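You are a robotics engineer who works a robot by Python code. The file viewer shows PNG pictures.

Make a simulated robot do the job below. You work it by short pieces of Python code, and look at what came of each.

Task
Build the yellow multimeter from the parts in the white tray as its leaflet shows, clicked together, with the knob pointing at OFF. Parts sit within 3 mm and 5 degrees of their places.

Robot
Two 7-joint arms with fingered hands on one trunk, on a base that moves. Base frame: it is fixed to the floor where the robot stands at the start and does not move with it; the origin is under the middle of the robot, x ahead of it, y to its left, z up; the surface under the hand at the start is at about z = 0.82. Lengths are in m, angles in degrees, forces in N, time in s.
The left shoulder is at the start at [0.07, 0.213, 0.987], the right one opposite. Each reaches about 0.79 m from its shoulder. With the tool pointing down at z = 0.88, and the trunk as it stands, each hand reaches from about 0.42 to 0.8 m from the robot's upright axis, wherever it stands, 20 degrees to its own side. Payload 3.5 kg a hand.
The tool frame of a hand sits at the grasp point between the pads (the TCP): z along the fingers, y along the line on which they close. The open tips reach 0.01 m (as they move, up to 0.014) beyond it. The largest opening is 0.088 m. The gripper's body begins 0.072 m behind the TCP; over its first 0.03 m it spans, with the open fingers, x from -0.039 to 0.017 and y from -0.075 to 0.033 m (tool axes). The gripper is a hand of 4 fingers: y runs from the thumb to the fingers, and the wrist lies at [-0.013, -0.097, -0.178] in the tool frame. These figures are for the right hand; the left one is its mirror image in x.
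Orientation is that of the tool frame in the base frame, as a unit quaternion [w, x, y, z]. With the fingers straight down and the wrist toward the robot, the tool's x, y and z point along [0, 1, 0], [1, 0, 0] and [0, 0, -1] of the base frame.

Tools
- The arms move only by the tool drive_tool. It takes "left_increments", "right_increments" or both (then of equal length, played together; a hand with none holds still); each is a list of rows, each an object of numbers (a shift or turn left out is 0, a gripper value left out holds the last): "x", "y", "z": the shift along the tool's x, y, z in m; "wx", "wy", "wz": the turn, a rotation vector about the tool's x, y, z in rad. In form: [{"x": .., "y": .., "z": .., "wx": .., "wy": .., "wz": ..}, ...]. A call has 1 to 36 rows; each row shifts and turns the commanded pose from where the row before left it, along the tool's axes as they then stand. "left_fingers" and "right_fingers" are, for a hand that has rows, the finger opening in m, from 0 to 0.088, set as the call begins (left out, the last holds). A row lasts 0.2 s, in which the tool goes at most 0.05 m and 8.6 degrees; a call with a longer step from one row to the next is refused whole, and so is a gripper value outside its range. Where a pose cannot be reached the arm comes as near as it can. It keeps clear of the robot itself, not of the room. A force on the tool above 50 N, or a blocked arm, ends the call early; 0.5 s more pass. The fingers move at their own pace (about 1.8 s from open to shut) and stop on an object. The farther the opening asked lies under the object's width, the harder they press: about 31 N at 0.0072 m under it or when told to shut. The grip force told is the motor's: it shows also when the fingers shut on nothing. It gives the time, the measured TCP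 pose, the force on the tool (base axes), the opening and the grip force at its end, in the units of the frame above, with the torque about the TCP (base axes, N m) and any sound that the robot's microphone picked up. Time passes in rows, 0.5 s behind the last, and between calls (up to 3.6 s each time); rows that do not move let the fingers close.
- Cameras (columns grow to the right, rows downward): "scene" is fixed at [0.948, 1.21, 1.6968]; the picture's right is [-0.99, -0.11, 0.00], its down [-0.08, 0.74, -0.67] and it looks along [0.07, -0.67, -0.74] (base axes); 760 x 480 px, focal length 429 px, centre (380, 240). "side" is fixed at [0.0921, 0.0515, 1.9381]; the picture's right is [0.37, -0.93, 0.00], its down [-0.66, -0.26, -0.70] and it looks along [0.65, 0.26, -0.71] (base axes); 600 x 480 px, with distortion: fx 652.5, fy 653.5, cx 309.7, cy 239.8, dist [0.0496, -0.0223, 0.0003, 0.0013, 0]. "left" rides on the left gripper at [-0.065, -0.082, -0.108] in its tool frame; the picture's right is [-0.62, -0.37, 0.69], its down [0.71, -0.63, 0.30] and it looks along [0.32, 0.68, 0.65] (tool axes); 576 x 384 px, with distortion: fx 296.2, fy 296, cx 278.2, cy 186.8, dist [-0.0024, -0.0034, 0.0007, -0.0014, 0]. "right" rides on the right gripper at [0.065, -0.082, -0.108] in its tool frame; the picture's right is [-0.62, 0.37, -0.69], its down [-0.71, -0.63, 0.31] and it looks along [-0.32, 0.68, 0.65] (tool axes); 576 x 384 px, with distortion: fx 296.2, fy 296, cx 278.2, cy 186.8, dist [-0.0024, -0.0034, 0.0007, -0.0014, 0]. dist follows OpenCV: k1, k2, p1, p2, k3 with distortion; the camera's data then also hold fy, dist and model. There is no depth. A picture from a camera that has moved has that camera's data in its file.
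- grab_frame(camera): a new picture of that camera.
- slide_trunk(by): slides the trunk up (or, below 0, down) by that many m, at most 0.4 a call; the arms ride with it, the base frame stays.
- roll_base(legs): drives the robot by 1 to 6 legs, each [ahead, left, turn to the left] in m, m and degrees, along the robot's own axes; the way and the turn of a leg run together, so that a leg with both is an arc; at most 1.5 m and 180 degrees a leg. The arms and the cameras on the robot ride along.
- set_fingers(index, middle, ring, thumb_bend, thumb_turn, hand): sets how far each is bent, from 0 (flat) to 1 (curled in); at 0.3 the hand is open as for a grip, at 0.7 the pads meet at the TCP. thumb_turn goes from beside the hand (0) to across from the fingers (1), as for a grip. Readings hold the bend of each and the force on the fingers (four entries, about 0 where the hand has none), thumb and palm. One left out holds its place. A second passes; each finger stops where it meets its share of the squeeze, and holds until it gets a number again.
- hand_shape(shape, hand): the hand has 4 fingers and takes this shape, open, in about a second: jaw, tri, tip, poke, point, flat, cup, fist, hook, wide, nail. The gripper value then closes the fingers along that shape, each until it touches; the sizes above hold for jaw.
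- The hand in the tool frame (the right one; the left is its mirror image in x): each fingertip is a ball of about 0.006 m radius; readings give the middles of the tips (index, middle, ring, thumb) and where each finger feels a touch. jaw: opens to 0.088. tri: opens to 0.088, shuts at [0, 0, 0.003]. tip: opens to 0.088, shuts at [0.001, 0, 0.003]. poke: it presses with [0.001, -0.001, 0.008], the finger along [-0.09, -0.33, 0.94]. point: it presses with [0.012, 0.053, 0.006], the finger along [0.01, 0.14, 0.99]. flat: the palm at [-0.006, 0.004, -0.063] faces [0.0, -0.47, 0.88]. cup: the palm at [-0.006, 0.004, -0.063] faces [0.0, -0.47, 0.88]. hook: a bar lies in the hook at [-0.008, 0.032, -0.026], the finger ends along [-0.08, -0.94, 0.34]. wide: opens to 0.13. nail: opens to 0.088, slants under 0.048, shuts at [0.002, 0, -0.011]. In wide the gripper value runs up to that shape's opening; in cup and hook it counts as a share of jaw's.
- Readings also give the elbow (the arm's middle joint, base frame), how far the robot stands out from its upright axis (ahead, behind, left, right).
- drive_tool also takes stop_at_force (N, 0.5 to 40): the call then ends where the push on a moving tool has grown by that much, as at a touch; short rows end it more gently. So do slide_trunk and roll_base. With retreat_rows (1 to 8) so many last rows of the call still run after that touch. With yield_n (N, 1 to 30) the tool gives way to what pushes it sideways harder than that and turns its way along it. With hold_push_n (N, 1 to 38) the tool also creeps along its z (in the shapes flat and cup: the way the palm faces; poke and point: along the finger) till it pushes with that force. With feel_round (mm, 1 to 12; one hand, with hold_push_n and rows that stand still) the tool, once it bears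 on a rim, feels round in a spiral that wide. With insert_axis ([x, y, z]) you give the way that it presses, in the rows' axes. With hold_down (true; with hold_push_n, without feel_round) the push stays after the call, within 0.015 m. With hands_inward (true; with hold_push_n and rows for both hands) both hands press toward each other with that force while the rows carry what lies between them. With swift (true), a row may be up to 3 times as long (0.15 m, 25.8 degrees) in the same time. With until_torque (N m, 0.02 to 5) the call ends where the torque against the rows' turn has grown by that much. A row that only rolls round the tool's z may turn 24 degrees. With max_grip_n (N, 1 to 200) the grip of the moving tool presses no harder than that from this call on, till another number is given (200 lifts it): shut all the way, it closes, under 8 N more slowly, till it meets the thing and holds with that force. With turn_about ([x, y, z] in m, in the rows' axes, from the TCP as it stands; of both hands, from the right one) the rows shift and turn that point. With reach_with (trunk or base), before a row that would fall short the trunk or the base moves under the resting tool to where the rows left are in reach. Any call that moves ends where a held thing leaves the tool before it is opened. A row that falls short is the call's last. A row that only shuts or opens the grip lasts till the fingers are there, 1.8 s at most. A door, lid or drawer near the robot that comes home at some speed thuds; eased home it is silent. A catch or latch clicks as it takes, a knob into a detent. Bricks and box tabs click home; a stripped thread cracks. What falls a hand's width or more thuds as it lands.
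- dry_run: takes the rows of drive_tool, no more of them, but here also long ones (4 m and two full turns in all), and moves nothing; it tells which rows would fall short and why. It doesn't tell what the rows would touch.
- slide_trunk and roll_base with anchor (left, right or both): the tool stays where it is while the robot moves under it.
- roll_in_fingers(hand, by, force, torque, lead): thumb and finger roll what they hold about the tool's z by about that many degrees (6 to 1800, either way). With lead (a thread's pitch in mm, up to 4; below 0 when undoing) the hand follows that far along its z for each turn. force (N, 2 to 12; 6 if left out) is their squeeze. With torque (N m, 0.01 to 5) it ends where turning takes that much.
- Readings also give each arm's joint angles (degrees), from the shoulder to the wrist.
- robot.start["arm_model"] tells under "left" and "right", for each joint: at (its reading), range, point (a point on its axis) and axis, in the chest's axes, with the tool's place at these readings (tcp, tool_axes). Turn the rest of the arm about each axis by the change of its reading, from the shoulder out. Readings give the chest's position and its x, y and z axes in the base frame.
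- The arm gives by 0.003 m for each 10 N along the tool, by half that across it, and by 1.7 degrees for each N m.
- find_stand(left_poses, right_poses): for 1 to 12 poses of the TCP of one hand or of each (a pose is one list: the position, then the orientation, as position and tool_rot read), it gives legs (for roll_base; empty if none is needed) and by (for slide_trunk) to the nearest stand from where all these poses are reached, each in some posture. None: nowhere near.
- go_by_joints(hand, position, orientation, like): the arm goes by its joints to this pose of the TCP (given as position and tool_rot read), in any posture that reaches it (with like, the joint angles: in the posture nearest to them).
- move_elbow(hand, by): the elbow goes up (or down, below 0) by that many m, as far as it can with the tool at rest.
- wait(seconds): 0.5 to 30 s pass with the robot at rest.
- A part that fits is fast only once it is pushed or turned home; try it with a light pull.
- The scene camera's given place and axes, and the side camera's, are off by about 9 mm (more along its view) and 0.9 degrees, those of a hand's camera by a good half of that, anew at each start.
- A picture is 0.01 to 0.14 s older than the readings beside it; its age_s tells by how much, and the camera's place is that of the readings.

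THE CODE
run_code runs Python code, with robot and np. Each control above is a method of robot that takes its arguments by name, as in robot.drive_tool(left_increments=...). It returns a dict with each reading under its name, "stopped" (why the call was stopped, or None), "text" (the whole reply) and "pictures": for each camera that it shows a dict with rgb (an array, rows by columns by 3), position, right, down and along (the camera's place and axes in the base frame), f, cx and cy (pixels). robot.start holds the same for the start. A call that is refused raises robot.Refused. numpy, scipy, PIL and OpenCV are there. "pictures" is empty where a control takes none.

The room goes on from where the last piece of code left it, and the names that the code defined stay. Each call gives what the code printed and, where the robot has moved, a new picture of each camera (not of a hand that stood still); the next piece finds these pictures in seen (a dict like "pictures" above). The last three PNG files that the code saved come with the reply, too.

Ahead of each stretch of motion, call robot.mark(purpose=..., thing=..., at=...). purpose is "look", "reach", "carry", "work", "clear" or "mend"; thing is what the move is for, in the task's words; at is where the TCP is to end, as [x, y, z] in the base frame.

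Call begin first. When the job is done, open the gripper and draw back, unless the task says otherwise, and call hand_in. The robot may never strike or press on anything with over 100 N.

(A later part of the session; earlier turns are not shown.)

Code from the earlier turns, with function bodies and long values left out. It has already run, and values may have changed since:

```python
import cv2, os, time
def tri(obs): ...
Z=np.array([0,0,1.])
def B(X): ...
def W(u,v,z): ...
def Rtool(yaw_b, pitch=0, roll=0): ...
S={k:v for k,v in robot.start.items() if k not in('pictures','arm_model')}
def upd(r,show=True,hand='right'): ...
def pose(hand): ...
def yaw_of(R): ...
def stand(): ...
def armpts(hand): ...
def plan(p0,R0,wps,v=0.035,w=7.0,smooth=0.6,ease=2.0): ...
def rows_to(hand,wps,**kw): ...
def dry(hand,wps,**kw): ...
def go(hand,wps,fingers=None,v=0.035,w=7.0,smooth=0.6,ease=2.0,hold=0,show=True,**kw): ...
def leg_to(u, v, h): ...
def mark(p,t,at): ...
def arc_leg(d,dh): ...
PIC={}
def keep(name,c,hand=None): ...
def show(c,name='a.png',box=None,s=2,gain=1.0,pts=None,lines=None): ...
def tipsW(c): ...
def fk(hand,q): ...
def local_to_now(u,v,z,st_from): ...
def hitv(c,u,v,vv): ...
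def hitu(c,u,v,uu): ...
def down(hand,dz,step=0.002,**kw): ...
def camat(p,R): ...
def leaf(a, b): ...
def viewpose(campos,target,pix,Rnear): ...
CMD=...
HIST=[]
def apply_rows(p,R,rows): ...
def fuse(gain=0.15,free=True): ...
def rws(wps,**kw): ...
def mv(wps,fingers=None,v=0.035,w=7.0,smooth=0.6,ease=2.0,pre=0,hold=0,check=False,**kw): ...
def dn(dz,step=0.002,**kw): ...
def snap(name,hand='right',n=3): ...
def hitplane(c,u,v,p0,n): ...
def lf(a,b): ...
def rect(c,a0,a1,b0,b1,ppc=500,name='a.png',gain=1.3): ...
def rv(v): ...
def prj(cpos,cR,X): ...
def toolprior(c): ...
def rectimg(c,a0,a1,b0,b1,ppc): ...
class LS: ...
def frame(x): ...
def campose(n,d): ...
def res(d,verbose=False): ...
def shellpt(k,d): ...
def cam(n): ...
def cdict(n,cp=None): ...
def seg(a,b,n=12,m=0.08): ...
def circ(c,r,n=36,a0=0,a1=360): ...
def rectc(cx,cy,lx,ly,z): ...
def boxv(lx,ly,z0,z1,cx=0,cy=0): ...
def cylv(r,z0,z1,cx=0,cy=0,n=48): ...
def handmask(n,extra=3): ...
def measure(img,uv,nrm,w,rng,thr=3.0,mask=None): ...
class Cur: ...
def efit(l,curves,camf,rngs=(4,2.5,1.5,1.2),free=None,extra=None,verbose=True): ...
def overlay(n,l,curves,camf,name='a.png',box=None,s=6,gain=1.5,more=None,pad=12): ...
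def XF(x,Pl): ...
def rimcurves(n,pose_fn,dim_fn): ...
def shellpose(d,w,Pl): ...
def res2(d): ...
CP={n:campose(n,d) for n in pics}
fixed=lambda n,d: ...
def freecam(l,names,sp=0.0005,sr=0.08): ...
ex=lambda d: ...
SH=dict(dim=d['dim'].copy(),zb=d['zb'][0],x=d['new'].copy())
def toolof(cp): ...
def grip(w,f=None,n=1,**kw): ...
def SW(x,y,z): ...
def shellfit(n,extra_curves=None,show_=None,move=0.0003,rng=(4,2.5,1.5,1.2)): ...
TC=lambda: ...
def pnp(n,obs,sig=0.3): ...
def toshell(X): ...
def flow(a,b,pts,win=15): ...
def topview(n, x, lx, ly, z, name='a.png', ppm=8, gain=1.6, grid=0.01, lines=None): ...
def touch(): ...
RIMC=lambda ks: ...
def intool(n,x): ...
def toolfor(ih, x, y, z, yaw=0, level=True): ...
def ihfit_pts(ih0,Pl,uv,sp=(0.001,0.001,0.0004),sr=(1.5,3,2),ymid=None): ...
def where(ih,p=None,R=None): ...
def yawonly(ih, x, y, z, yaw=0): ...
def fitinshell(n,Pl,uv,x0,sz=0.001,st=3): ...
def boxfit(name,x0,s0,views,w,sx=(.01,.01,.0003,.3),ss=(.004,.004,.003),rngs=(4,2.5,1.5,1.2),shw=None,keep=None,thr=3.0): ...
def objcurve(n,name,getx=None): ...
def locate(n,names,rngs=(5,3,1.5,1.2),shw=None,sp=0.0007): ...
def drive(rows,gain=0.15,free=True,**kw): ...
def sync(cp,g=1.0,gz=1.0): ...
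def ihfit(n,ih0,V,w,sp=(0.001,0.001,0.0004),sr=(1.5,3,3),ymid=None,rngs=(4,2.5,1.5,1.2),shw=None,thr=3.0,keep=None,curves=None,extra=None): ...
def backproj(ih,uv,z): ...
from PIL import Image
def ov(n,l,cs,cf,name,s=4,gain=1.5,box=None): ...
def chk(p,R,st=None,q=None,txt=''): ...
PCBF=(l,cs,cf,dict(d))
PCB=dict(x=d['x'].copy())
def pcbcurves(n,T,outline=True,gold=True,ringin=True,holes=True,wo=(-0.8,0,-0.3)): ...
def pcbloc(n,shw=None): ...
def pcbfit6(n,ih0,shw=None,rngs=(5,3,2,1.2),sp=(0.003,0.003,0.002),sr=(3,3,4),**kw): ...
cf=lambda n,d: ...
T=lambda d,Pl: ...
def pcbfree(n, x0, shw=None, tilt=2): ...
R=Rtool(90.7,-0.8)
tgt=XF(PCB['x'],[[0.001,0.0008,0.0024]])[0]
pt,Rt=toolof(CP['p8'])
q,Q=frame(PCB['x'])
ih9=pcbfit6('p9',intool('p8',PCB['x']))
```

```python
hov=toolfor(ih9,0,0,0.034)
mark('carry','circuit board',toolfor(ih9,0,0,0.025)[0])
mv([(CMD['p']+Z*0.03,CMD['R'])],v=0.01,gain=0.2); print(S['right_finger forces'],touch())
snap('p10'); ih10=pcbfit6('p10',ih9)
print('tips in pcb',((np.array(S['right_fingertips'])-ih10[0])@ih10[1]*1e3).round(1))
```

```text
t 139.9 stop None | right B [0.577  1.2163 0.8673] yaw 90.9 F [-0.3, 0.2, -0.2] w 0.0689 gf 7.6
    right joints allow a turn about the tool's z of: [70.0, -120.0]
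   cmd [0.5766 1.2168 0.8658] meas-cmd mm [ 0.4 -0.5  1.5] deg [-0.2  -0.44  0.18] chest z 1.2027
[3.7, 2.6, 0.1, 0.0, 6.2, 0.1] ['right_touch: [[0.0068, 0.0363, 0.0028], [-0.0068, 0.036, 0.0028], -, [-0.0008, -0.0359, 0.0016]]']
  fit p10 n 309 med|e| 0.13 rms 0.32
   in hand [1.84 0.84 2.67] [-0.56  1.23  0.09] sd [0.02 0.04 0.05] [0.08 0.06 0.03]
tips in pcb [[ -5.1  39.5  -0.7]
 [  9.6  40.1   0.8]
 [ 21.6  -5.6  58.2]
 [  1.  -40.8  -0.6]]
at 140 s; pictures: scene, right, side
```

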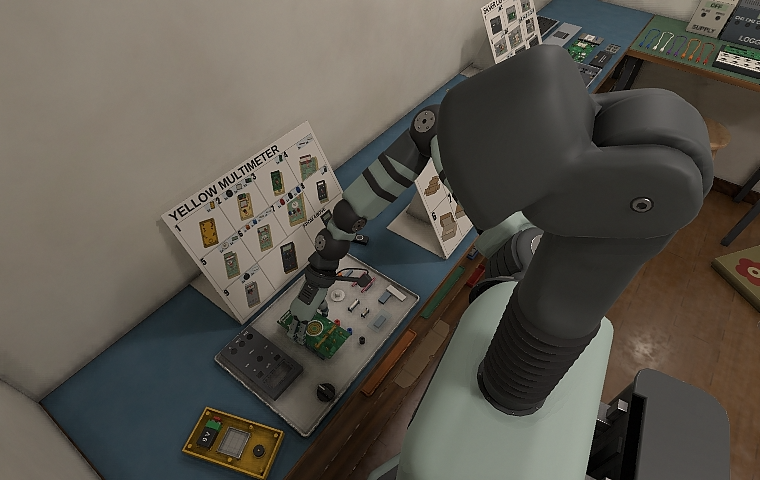

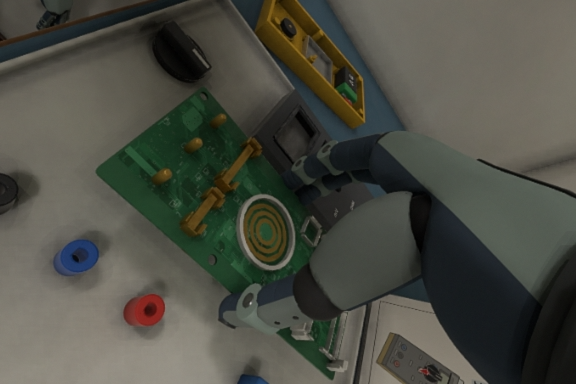

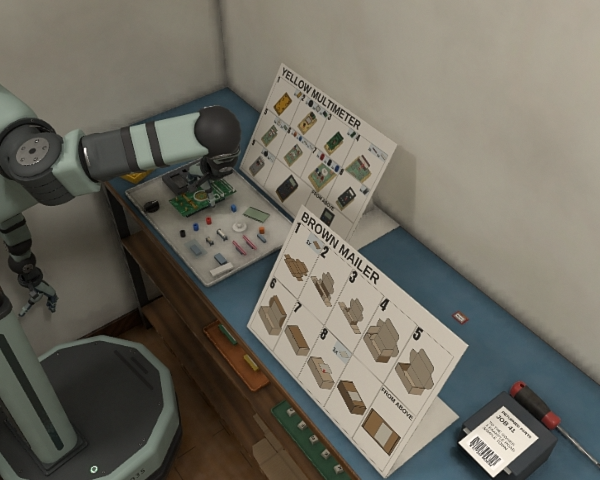

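```python
hov=toolfor(ih10,0,0,0.034)
mv([(hov[0]+Z*0.010+W(0,-0.03,0)-W(0,0,0),Rtool(108,-0.8)),hov],v=0.03,w=6,gain=0.3,check=True); print(S['right_finger forces'],touch(),S['right_joint angles'])
snap('p11'); ih11=pcbfit6('p11',ih10); shellfit('p11',show_='a.png',move=0.0002); where(ih11,*toolof(CP['p11']))
```

```text
t 142.6 stop None | right B [0.5454 1.474  0.8554] yaw 109.9 F [0.5, 0.0, -0.8] w 0.0689 gf 6.9
    right joints allow a turn about the tool's z of: [110.0, -50.0]
   cmd [0.545  1.4742 0.859 ] meas-cmd mm [ 0.5 -0.2 -3.6] deg [-0.29 -0.01 -0.41] chest z 1.2038
[3.6, 2.4, 0.0, 0.1, 6.0, 0.1] ['right_touch: [[0.0078, 0.036, 0.0025], [-0.0076, 0.0363, 0.0035], -, [-0.0004, -0.0352, 0.0023]]'] [95.9, -2.9, 50.8, 77.1, 13.9, -21.3, -97.0]
  fit p11 n 223 med|e| 0.18 rms 0.40
   in hand [ 2.57 -0.07  1.47] [ 1.55  0.45 -0.47] sd [0.02 0.04 0.06] [0.08 0.1  0.05]
  fit p11 n 71 med|e| 0.17 rms 0.31
   shell [0.5429 1.4743 0.3629] moved mm [-0.04 -0.1  -0.01] cam sd [0.19 0.2  0.14]
   part in shell mm [ 0.3  -0.37 31.66] rpy [-1.71  0.6   0.1 ]
at 143 s; pictures: scene, right, side, a.png
```

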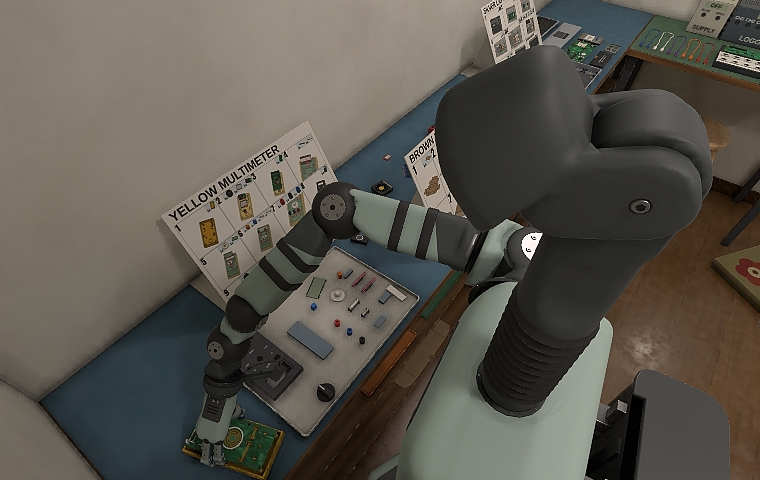

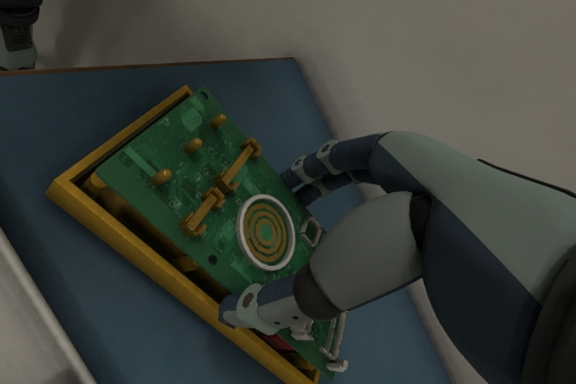

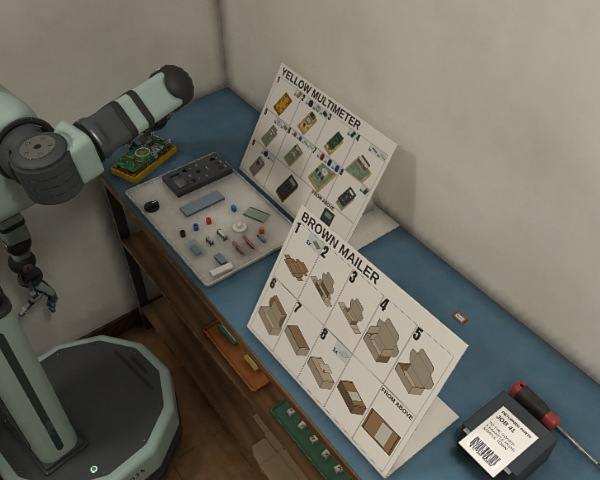

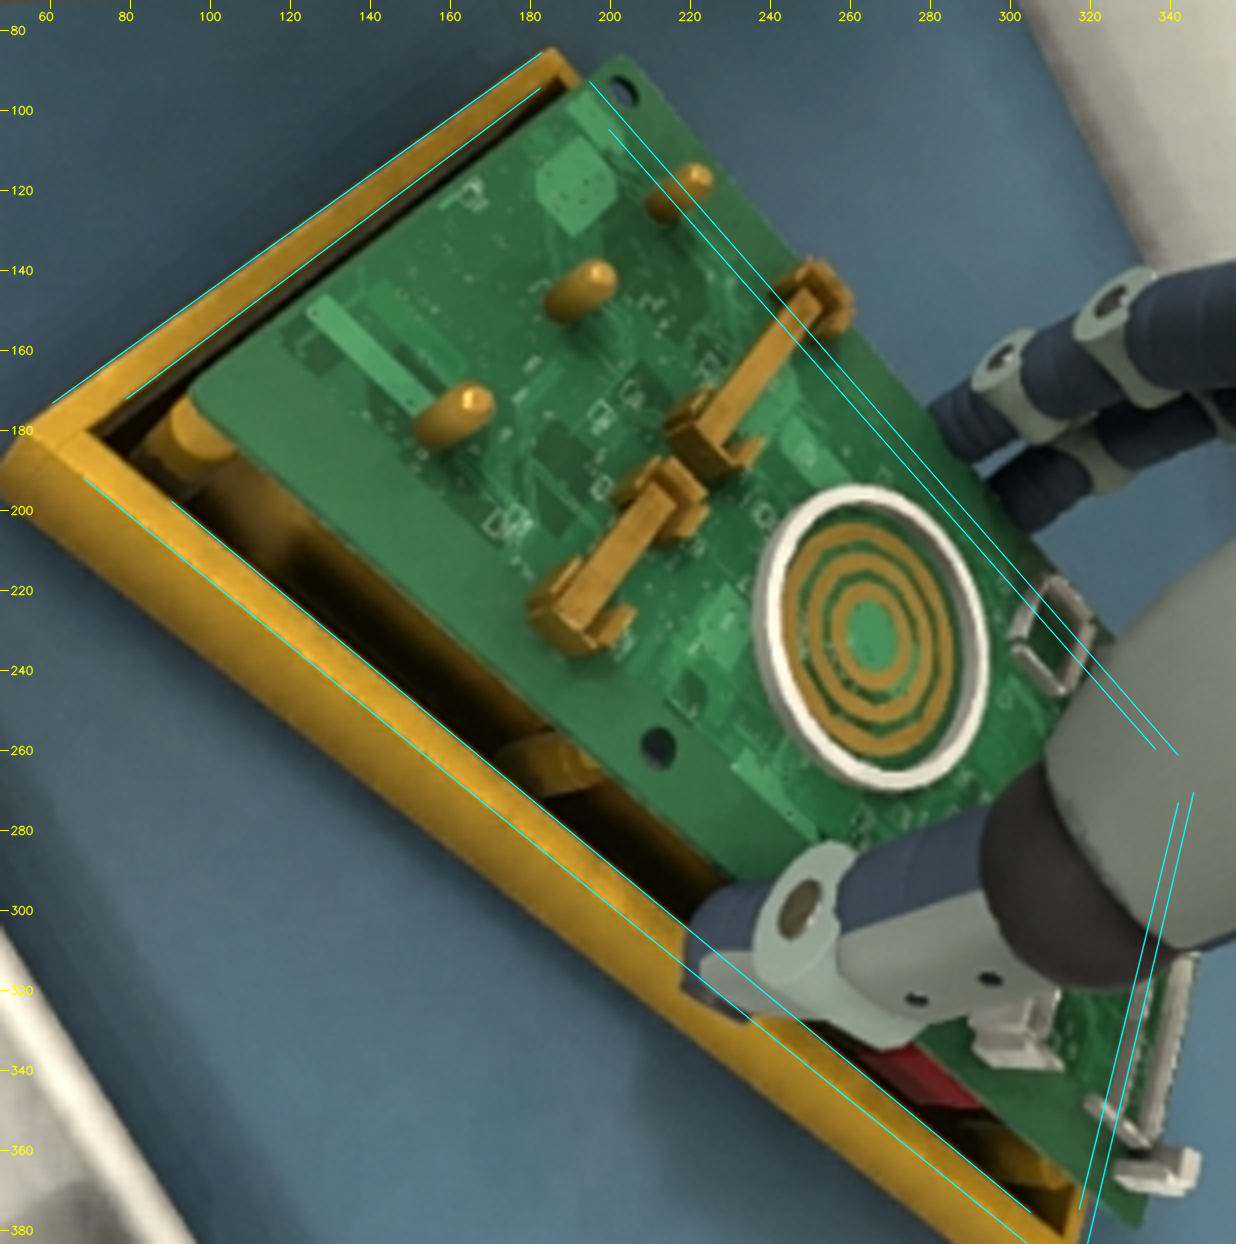

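```python
print(flow('p10','p11',[(165,120),(192,118),(170,202),(212,259),(265,231),(238,268),(140,160),(328,358)],13))
ihb=pcbfit6('p11',ih10,outline=False,sp=(0.0005,0.0005,0.0003),sr=(0.5,0.7,0.3),rngs=(2,1.5,1.2))
where(ih10,*toolof(CP['p11'])); where(ihb,*toolof(CP['p11']))
print(B(toolof(CP['p11'])[0]),B(CMD['p']),B(pose('right')[0]))
for h in HIST[-14:]: print(h[0],h[1].round(3),h[2].round(1))
```

```text
[[ 7.25  7.74  0.54]
 [-0.45  0.42  0.68]
 [-0.17  0.51  0.91]
 [-5.07  1.18  0.46]
 [-0.25  0.09  0.88]
 [-0.06  0.2   0.95]
 [-0.84 -0.15  0.99]
 [ 0.25 -0.31  0.93]]
  fit p11 n 119 med|e| 0.16 rms 0.27
   in hand [1.96 0.33 2.43] [-0.2   0.19 -0.22] sd [0.1  0.14 0.17] [0.18 0.2  0.12]
   part in shell mm [ 1.06  0.54 30.48] rpy [-0.15  0.14 -0.33]
   part in shell mm [ 0.94  0.03 30.71] rpy [ 0.05  0.33 -0.11]
[0.5457 1.475  0.8555] [0.5451 1.4742 0.8579] [0.5454 1.474  0.8554]
117.1 [0.592 1.491 0.836] [-0.1 -0.8  3. ]
118.1 [0.592 1.491 0.834] [0.1 0.6 4. ]
119.1 [0.593 1.491 0.84 ] [-0.3  0.4 -2.8]
121.6 [0.593 1.491 0.877] [-2.6 -0.7  0.4]
126.4 [0.575 1.23  0.866] [-0.1 -0.1 -2. ]
128.2 [0.577 1.232 0.838] [-0.5 -0.5 -0.1]
130.7 [0.577 1.231 0.838] [1.1 0.9 1. ]
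131.6 [0.577 1.227 0.838] [0.4 0.6 2.7]
134.1 [0.576 1.233 0.84 ] [0.8 0.9 0.4]
135.8 [0.577 1.216 0.853] [ 0.6  1.3 -0.4]
137.3 [0.577 1.217 0.836] [-0.2 -0.8 -0.7]
138.4 [0.577 1.217 0.836] [-0.2 -0.8 -0.7]
139.9 [0.577 1.217 0.866] [ 0.4 -0.5  1.5]
142.6 [0.545 1.474 0.859] [ 0.5 -0.2 -3.6]
at 143 s; pictures: none, as the robot has not moved
```

```python
ihP=((ih10[0]+ihb[0])/2, ihb[1])
def shv(dx,dy,dz=0): return SW(dx,dy,dz)-SW(0,0,0)
R=rv([0,0,np.radians(0.2)])@CMD['R']; p1=CMD['p']+shv(-0.0009,-0.0003,-0.002)
rows=rws([(p1,R)],v=0.0015,ease=0.5); dd=R.T@(-Z)*0.0012
rows+= [dict(x=float(dd[0]),y=float(dd[1]),z=float(dd[2]))]*8
drive(rows,free=False,stop_at_force=1.5); print(S['right_finger forces'],touch())
snap('p12'); shellfit('p12',show_='a.png',move=0.0002)
ih12=pcbfit6('p12',ihP,outline=False,sp=(0.001,0.001,0.001),sr=(1,1.5,0.5),rngs=(3,2,1.5,1.2)); where(ih12,*toolof(CP['p12']))
```

```text
t 144.8 stop stopped in row 9 (right hand): the force on the tool changed by as much as was asked; the commanded pose now lies on the row's line, as far along as the tool got | right B [0.5458 1.4758 0.8504] yaw 110.2 F [-0.2, -0.5, -0.7] w 0.0696 gf 6.9
    right joints allow a turn about the tool's z of: [110.0, -40.0] | stopped in row 9 (right hand): the force on the tool changed by as much as was asked; the commanded pose now lies on the row's line, as far along as the tool got
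   cmd [0.5444 1.4736 0.8504] meas-cmd mm [1.4 2.2 0. ] deg [-0.2  -0.01 -0.13] chest z 1.2038
[3.6, 2.5, 0.1, 0.1, 5.9, 0.0] ['right_touch: [[0.0067, 0.0364, 0.0024], [-0.0081, 0.0358, 0.004], -, [0.0, -0.0358, 0.0022]]']
  fit p12 n 73 med|e| 0.17 rms 0.33
   shell [0.5429 1.4743 0.3617] moved mm [-0.04 -0.01 -0.07] cam sd [0.19 0.2  0.13]
  fit p12 n 115 med|e| 0.14 rms 0.25
   in hand [2.08 0.01 2.16] [ 0.27 -0.02  0.42] sd [0.13 0.19 0.23] [0.21 0.21 0.14]
   part in shell mm [ 1.15 -0.11 25.36] rpy [-0.35  0.25 -0.09]
at 145 s; pictures: scene, right, side, a.png
```

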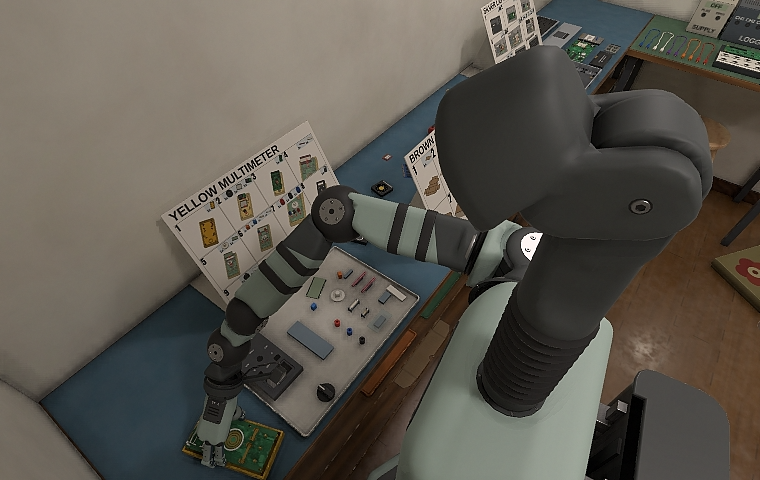

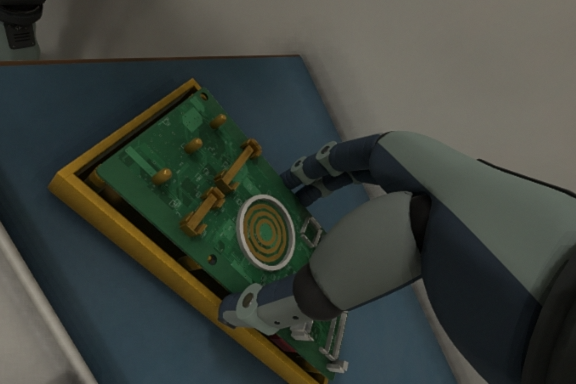

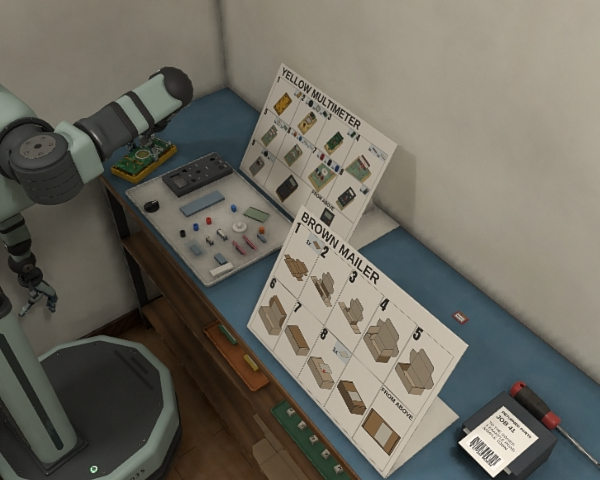

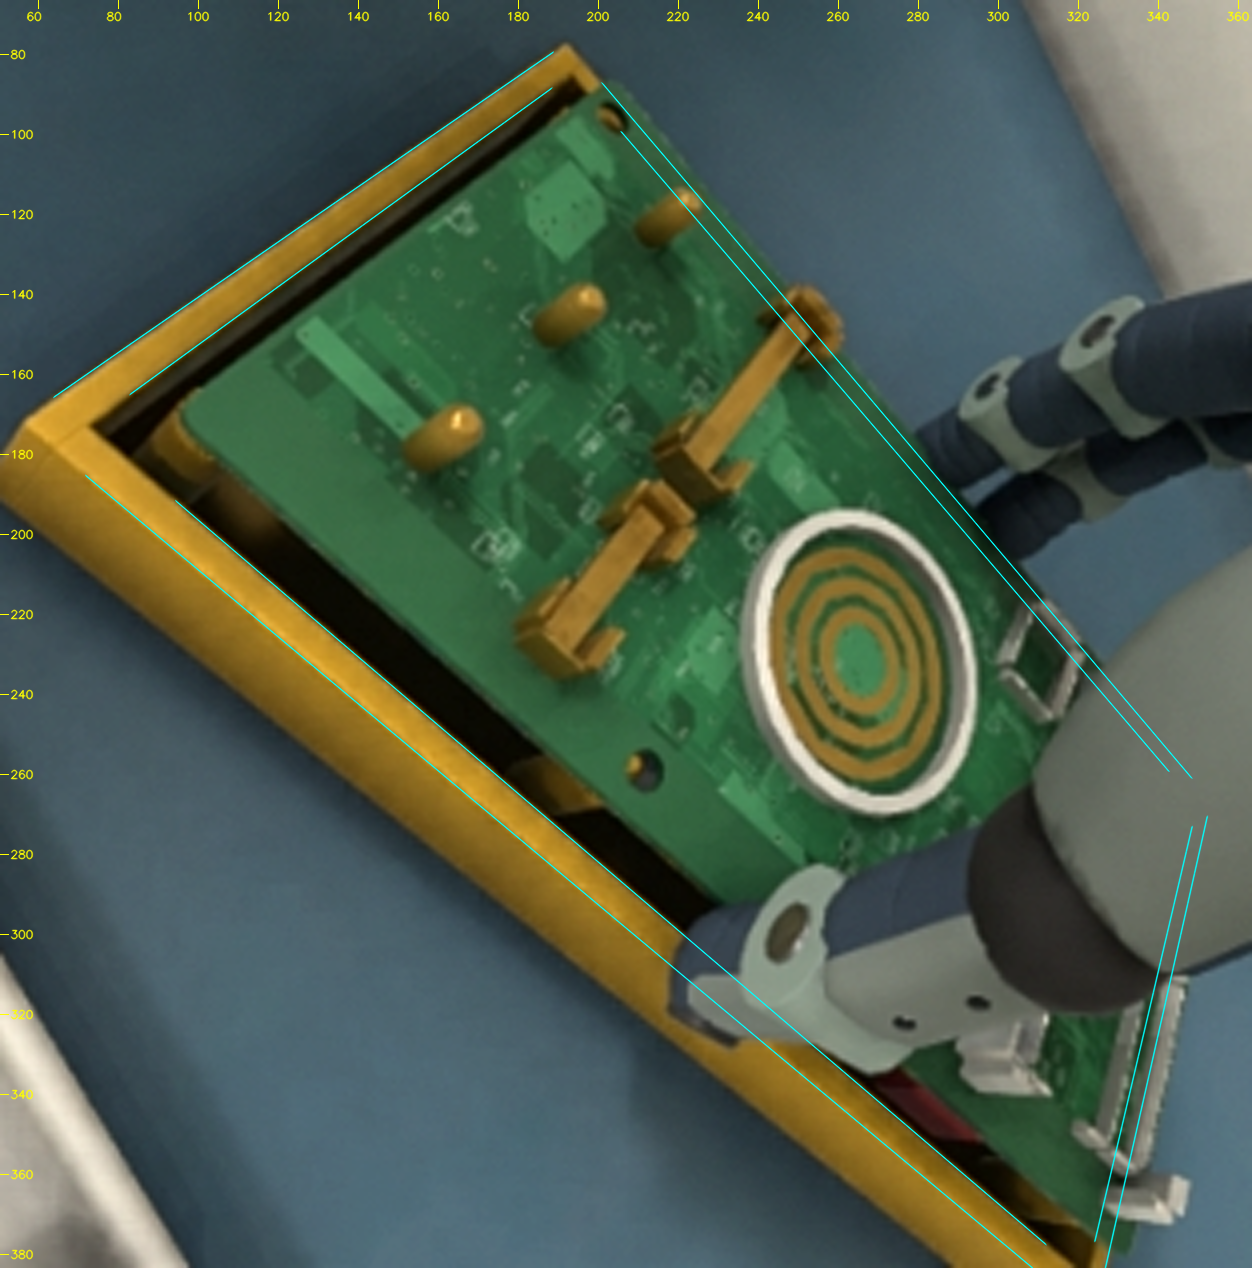

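```python
print((backproj(ih12,(209,258.5),-0.001)*1e3).round(1),(backproj(ih12,(202.5,95.3),-0.001)*1e3).round(1))
mv([(CMD['p']+shv(-0.001,0,-0.0006),CMD['R'])],v=0.001,ease=0.5,gain=0); print(S['right_finger forces'],touch())
snap('p13'); shellfit('p13',move=0.0002)
ih13=pcbfit6('p13',ih12,outline=False,sp=(0.001,0.001,0.001),sr=(1,1.5,0.5),rngs=(3,2,1.5,1.2)); where(ih13,*toolof(CP['p13']))
show(PIC['p13'],'a.png',(170,70,250,290),5,2)
```

```text
[-20.8 -31.2  -1. ] [-72.4  31.6  -1. ]
t 145.5 stop None | right B [0.5454 1.4757 0.8502] yaw 110.2 F [1.1, -0.6, 0.4] w 0.0696 gf 6.3
    right joints allow a turn about the tool's z of: [110.0, -40.0]
   cmd [0.5434 1.4732 0.8498] meas-cmd mm [1.9 2.5 0.4] deg [-0.15 -0.11 -0.14] chest z 1.2038
[3.6, 3.8, 0.0, 0.0, 6.1, 0.0] ['right_touch: [[0.0073, 0.0362, 0.0027], [-0.0072, 0.0382, 0.006], -, [-0.0004, -0.036, 0.0024]]']
  fit p13 n 77 med|e| 0.19 rms 0.42
   shell [0.5429 1.4742 0.3613] moved mm [-0.01 -0.08 -0.02] cam sd [0.19 0.2  0.13]
  fit p13 n 116 med|e| 0.14 rms 0.26
   in hand [ 1.82 -0.01  2.17] [0.   0.1  0.33] sd [0.13 0.19 0.22] [0.2  0.21 0.14]
   part in shell mm [ 0.8   0.44 24.  ] rpy [-0.21  0.4  -0.43]
at 145 s; pictures: scene, side, a.png
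```

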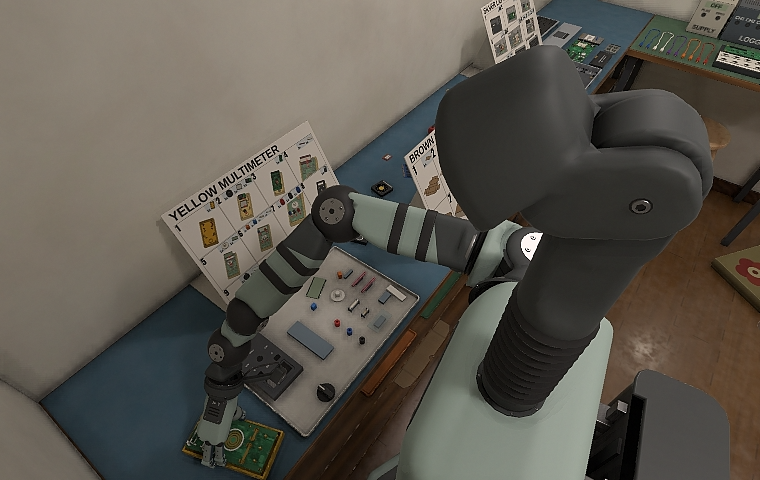

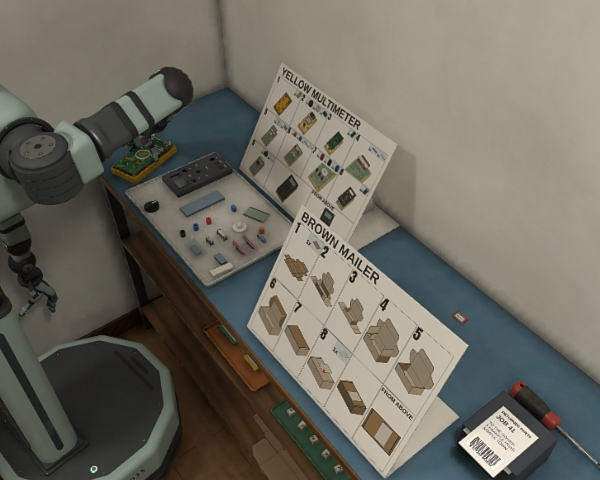

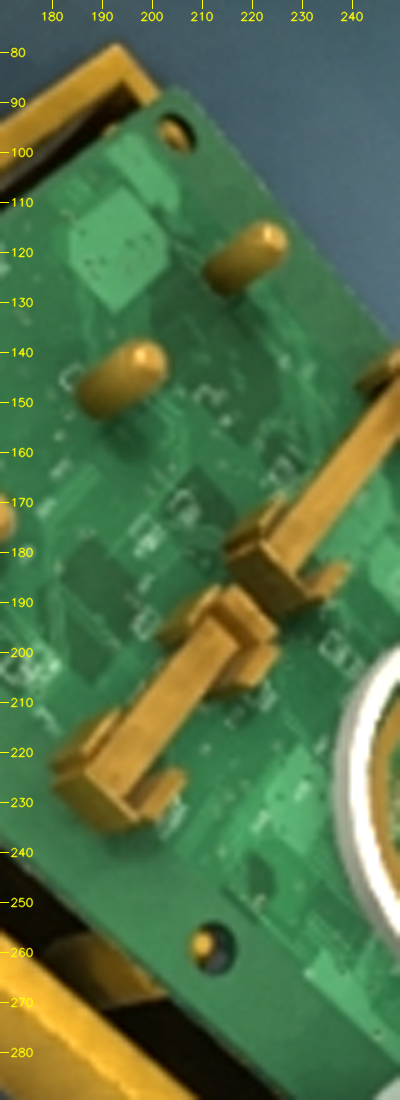

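```python
tgt=CMD['p']+Z*0.018+shv(-0.003,0)
mark('clear','circuit board',tgt)
rows=[dict(z=-0.0004),{},{}]+rws([(tgt,CMD['R'])],v=0.008)
drive(rows,right_fingers=0.080,gain=0.5)
snap('p14'); shellfit('p14',move=0.0006)
def pcbshell(n,shw=None,x0=(0,0,0.0207),outline=False):
    l=LS(); l.add('t',x0,0.002); l.add('r',[0,0,0],np.radians(2)); xs=[*SH['x'][:2],SH['zb'],SH['x'][2]]
    T=lambda d,Pl: XF(xs,np.asarray(Pl)@rv(d['r']).T+d['t'])
    cs=pcbcurves(n,T,outline=outline,holes=False); d=efit(l,cs,fixed,rngs=(5,3,2,1.2)); print('   pcb in shell',(d['t']*1e3).round(2),np.degrees(d['r']).round(2),'sd',(l.sd['t']*1e3).round(2))
    if shw: ov(n,l,cs,fixed,shw,3.6,1.8,(30,60,360,384))
    return d
d=pcbshell('p14','a.png')
```

```text
t 148.8 stop None | right B [0.542  1.4727 0.8678] yaw 110.2 F [0.6, -0.4, 0.3] w 0.0796 gf 0.0
    right joints allow a turn about the tool's z of: [110.0, -50.0]
   cmd [0.5406 1.4721 0.8682] meas-cmd mm [ 1.4  0.6 -0.4] deg [-0.2  -0.01 -0.13] chest z 1.2038
  fit p14 n 100 med|e| 0.17 rms 0.43
   shell [0.5425 1.4743 0.3629] moved mm [-0.37  0.12  0.09] cam sd [0.43 0.43 0.12]
  fit p14 n 115 med|e| 0.11 rms 0.25
   pcb in shell [ 0.19 -0.41 23.05] [-0.26 -0.36  0.27] sd [0.15 0.2  0.27]
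at 149 s; pictures: scene, right, side, a.png
```

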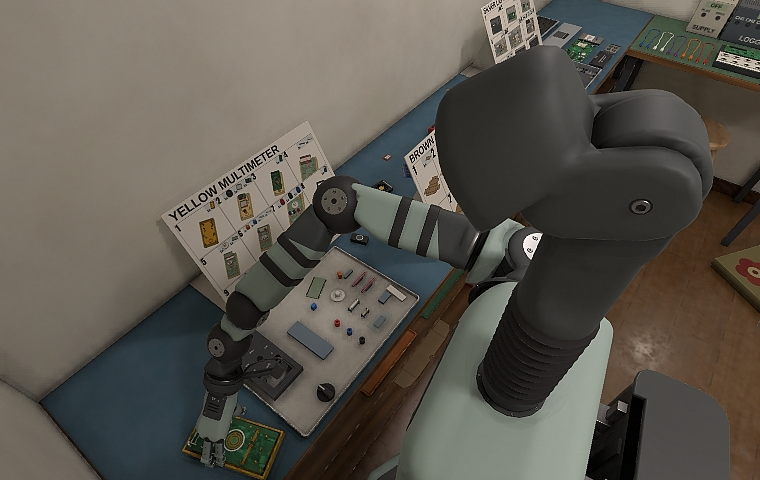

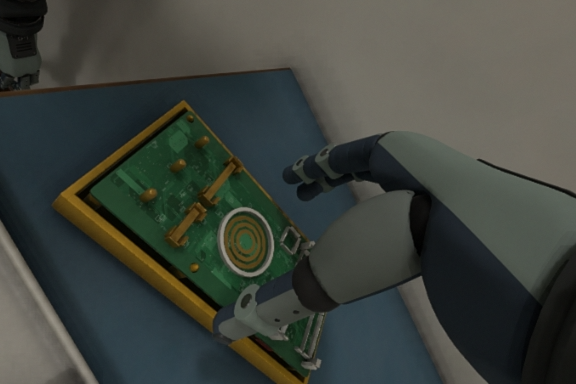

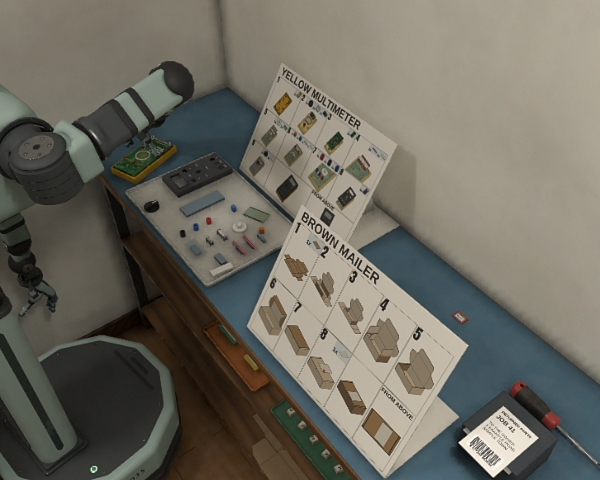

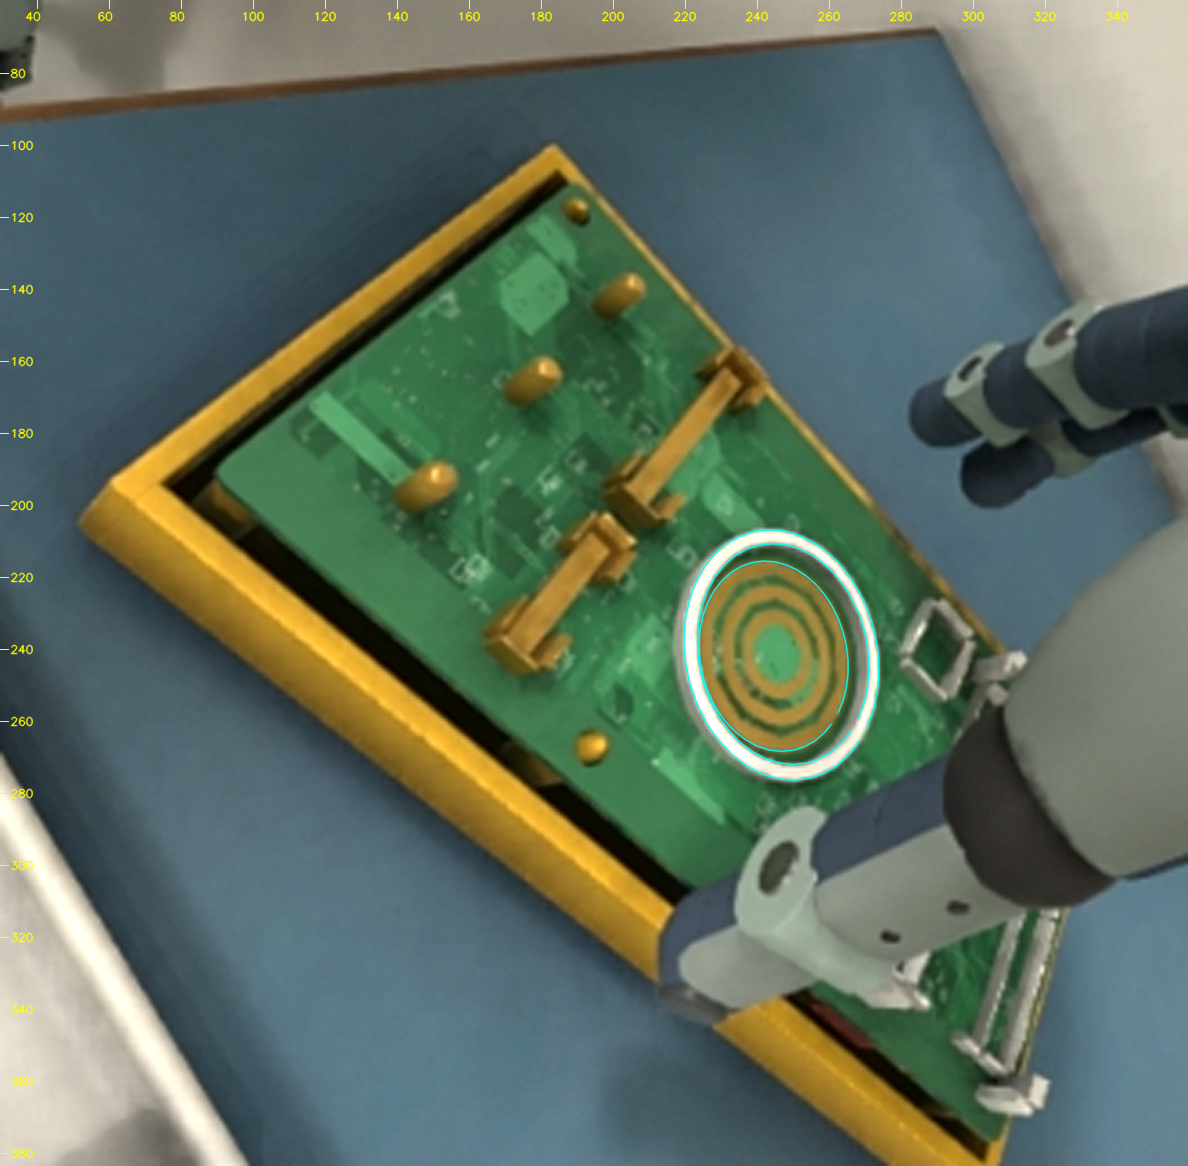

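```python
tgt=SW(-0.003,0,0.023+0.012)
mark('work','circuit board',SW(-0.003,0,0.030))
upd(robot.hand_shape(shape='tip',hand='right'))
mv([(tgt,Rtool(110.5))],fingers=0.010,v=0.003,pre=3,gain=0.2); print(S['right_fingertips'])
dn(0.012,0.002,stop_at_force=14); print(touch())
```

```text
t 149.7 stop None | right B [0.5421 1.4726 0.8677] yaw 110.2 F [-0.2, -0.1, 0.2] w 0.0829 gf 0.0
t 153.5 stop None | right B [0.5408 1.4713 0.8589] yaw 110.5 F [-1.2, -0.6, -0.1] w 0.0102 gf 0.0
    right joints allow a turn about the tool's z of: [110.0, -50.0]
   cmd [0.5397 1.4733 0.8573] meas-cmd mm [ 1.  -1.9  1.6] deg [-0.15  0.05 -0.04] chest z 1.2038
[[0.0005, 0.0109, 0.0031], [-0.0067, -0.0027, -0.039], [-0.021, -0.0062, -0.0463], [0.0, -0.0118, 0.0027]]
t 155.4 stop stopped in row 6 (right hand): the force on the tool changed by as much as was asked; the commanded pose now lies on the row's line, as far along as the tool got | right B [0.5411 1.4734 0.8541] yaw 110.5 F [0.7, 0.0, 2.4] w 0.0093 gf 0.1
    right joints allow a turn about the tool's z of: [110.0, -40.0] | heard: snap | stopped in row 6 (right hand): the force on the tool changed by as much as was asked; the commanded pose now lies on the row's line, as far along as the tool got
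   cmd [0.5399 1.4729 0.8535] meas-cmd mm [1.2 0.5 0.6] deg [-0.07 -0.06 -0.03] chest z 1.2037
['right_touch: [[0.0034, 0.0121, 0.0103], -, -, -]']
at 155 s; pictures: scene, right, side
```

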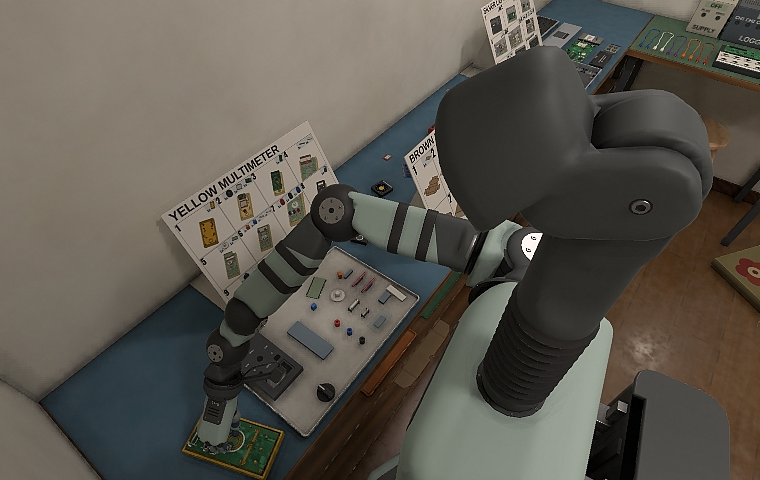

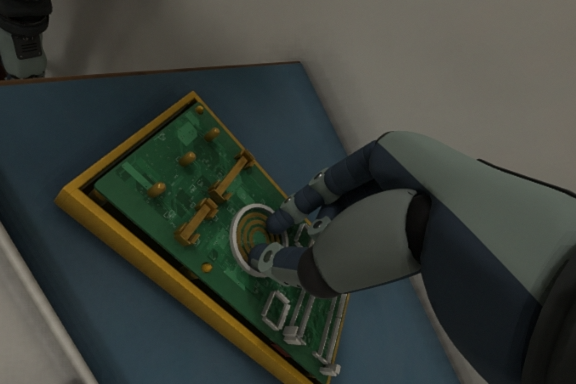

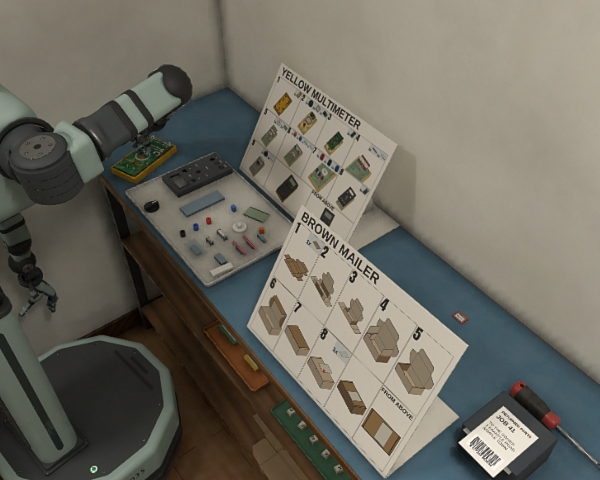

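```python
snap('p15')
PPM=4; XR=(-0.080,0.080); YR=(-0.040,0.040)
_xs=np.arange(XR[1],XR[0],-1e-3/PPM); _ys=np.arange(YR[1],YR[0],-1e-3/PPM); _xx,_yy=np.meshgrid(_xs,_ys,indexing='ij'); _G=np.stack([_xx,_yy,0*_xx],-1).reshape(-1,3)
def ortho(n,cp,T):
    uv=prj(*cp,T(_G)).reshape(*_xx.shape,2).astype(np.float32)
    im=cv2.remap(np.asarray(PIC[n]['rgb']).astype(np.float32),uv[...,0],uv[...,1],cv2.INTER_CUBIC)
    ok=cv2.remap((1-handmask(n)).astype(np.float32),uv[...,0],uv[...,1],cv2.INTER_NEAREST)>0.5
    return im,ok
x_old=PCBF[3]['x']
refs=[ortho('p8',CP['p8'],lambda P:XF(PCB['x'],P)),ortho('p1',CP['p1'],lambda P:XF(x_old,P)),ortho('t1',CP['t1'],lambda P:XF(x_old,P))]
Image.fromarray(np.clip(np.hstack([r[0]*r[1][...,None] for r in refs])*1.7,0,255).astype(np.uint8)).resize((1440,960),Image.BICUBIC).save('a.png')
```

```text
at 155 s; pictures: a.png
```

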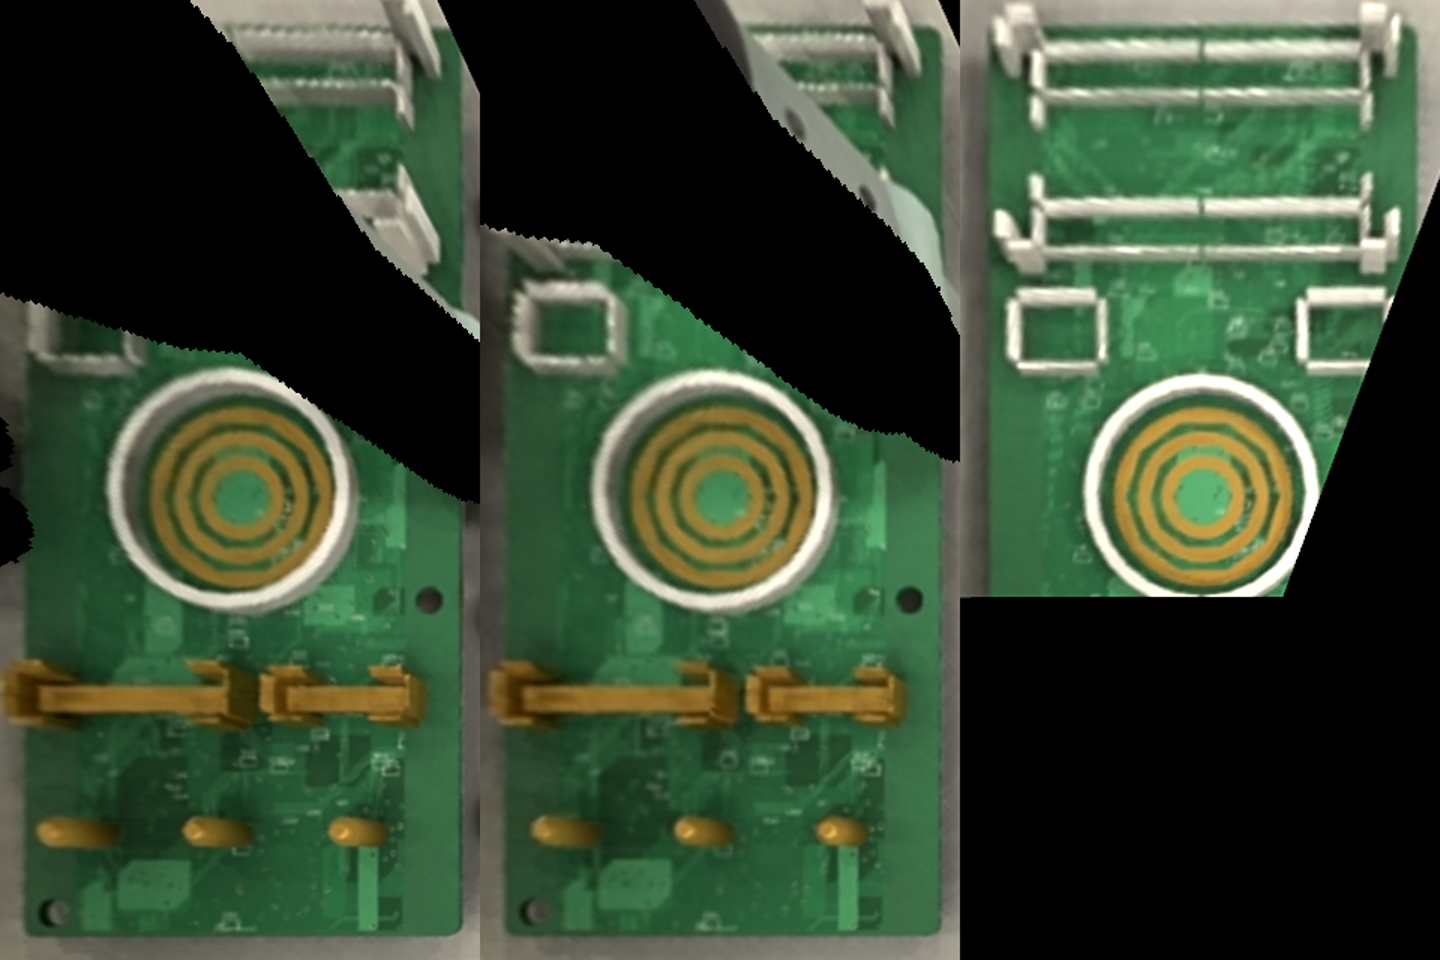

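```python
def gray(im): return im@np.array([.3,.55,.15],np.float32)
KP=[]; HW=14
def addkp(ref,sel):
    im,ok=ref; g=gray(im)
    green=(im[...,1]>im[...,0]*1.12)&ok
    x,y=_xx,_yy; rr=np.hypot(x+0.0028,y)
    flat=(green|((rr<0.0135)&ok))&(np.abs(x)<0.0745)&(np.abs(y)<0.0345)&sel
    flat&=~((rr>0.0135)&(rr<0.0205))
    flat=cv2.morphologyEx(flat.astype(np.uint8),cv2.MORPH_CLOSE,np.ones((5,5),np.uint8))
    m=cv2.erode(flat,np.ones((2*HW-1,2*HW-1),np.uint8))
    gs=cv2.GaussianBlur(g,(0,0),1.6)
    pts=cv2.goodFeaturesToTrack(gs,120,0.01,13,mask=m,blockSize=21)
    for j,i in pts[:,0].astype(int): KP.append((i,j,gs[i-HW:i+HW+1,j-HW:j+HW+1].copy()))
    print(len(pts))
addkp(refs[0],_xx<0.012); addkp(refs[2],_xx>0.0)
def texobs(n,cp,T,m=10,thr=0.72,excl=None):
    im,ok=ortho(n,cp,T); g=cv2.GaussianBlur(gray(im),(0,0),1.6); Pl=[];Pm=[]
    okm=cv2.erode(ok.astype(np.uint8),np.ones((2*HW+1,2*HW+1),np.uint8))
    g=cv2.copyMakeBorder(g,m,m,m,m,cv2.BORDER_REPLICATE)
    for i,j,t in KP:
        if not okm[i,j] or (excl and excl(_xs[i],_ys[j])): continue
        r=cv2.matchTemplate(g[i-HW:i+HW+2*m+1,j-HW:j+HW+2*m+1],t,cv2.TM_CCOEFF_NORMED); a,b=np.unravel_index(r.argmax(),r.shape)
        if r[a,b]<thr or min(a,b)==0 or max(a,b)==2*m: continue
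        da=.5*(r[a-1,b]-r[a+1,b])/(r[a-1,b]-2*r[a,b]+r[a+1,b]); db=.5*(r[a,b-1]-r[a,b+1])/(r[a,b-1]-2*r[a,b]+r[a,b+1])
        Pl.append([_xs[i],_ys[j],0]); Pm.append([_xs[i]-(a-m+da)*1e-3/PPM,_ys[j]-(b-m+db)*1e-3/PPM,0])
    if not Pl: return np.zeros((0,3)),np.zeros((0,2))
    return np.array(Pl),prj(*cp,T(np.array(Pm)))
def pcbtex(n,t0=(0,0,0.0207),sr=2):
    l=LS(); l.add('t',t0,0.002); l.add('r',[0,0,0],np.radians(sr)); xs=[*SH['x'][:2],SH['zb'],SH['x'][2]]
    T=lambda d,Pl: XF(xs,np.asarray(Pl)@rv(d['r']).T+d['t'])
    for m in (14,6,4):
        Pl,uv=texobs(n,cam(n),lambda P:T(l.v,P),m); f=lambda d:((prj(*cam(n),T(d,Pl))-uv)/0.25).ravel(); d=l.solve(f,loss='cauchy')
    print('   pcb in shell',(d['t']*1e3).round(2),np.degrees(d['r']).round(2),'sd',(l.sd['t']*1e3).round(2),'n',len(Pl),'med %.2f'%np.median(np.abs(f(d))*.25)); return d
pcbtex('p14',(0,0,0.023)); shellfit('p15',move=0.0004,show_='a.png'); pcbtex('p15'); pcbshell('p15')
```

```text
59
33
   pcb in shell [ 0.57  0.26 22.45] [-0.78 -0.64 -0.37] sd [0.03 0.06 0.08] n 63 med 0.12
  fit p15 n 108 med|e| 0.23 rms 0.46
   shell [0.5426 1.474  0.3624] moved mm [ 0.08 -0.29 -0.03] cam sd [0.33 0.33 0.11]
   pcb in shell [ 0.27  1.12 19.78] [-0.41 -0.28 -0.34] sd [0.02 0.07 0.08] n 48 med 0.09
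  fit p15 n 51 med|e| 0.17 rms 0.26
   pcb in shell [ 0.01  0.79 20.04] [ 0.38 -0.16 -0.04] sd [0.39 0.7  0.85]
at 155 s; pictures: a.png
```

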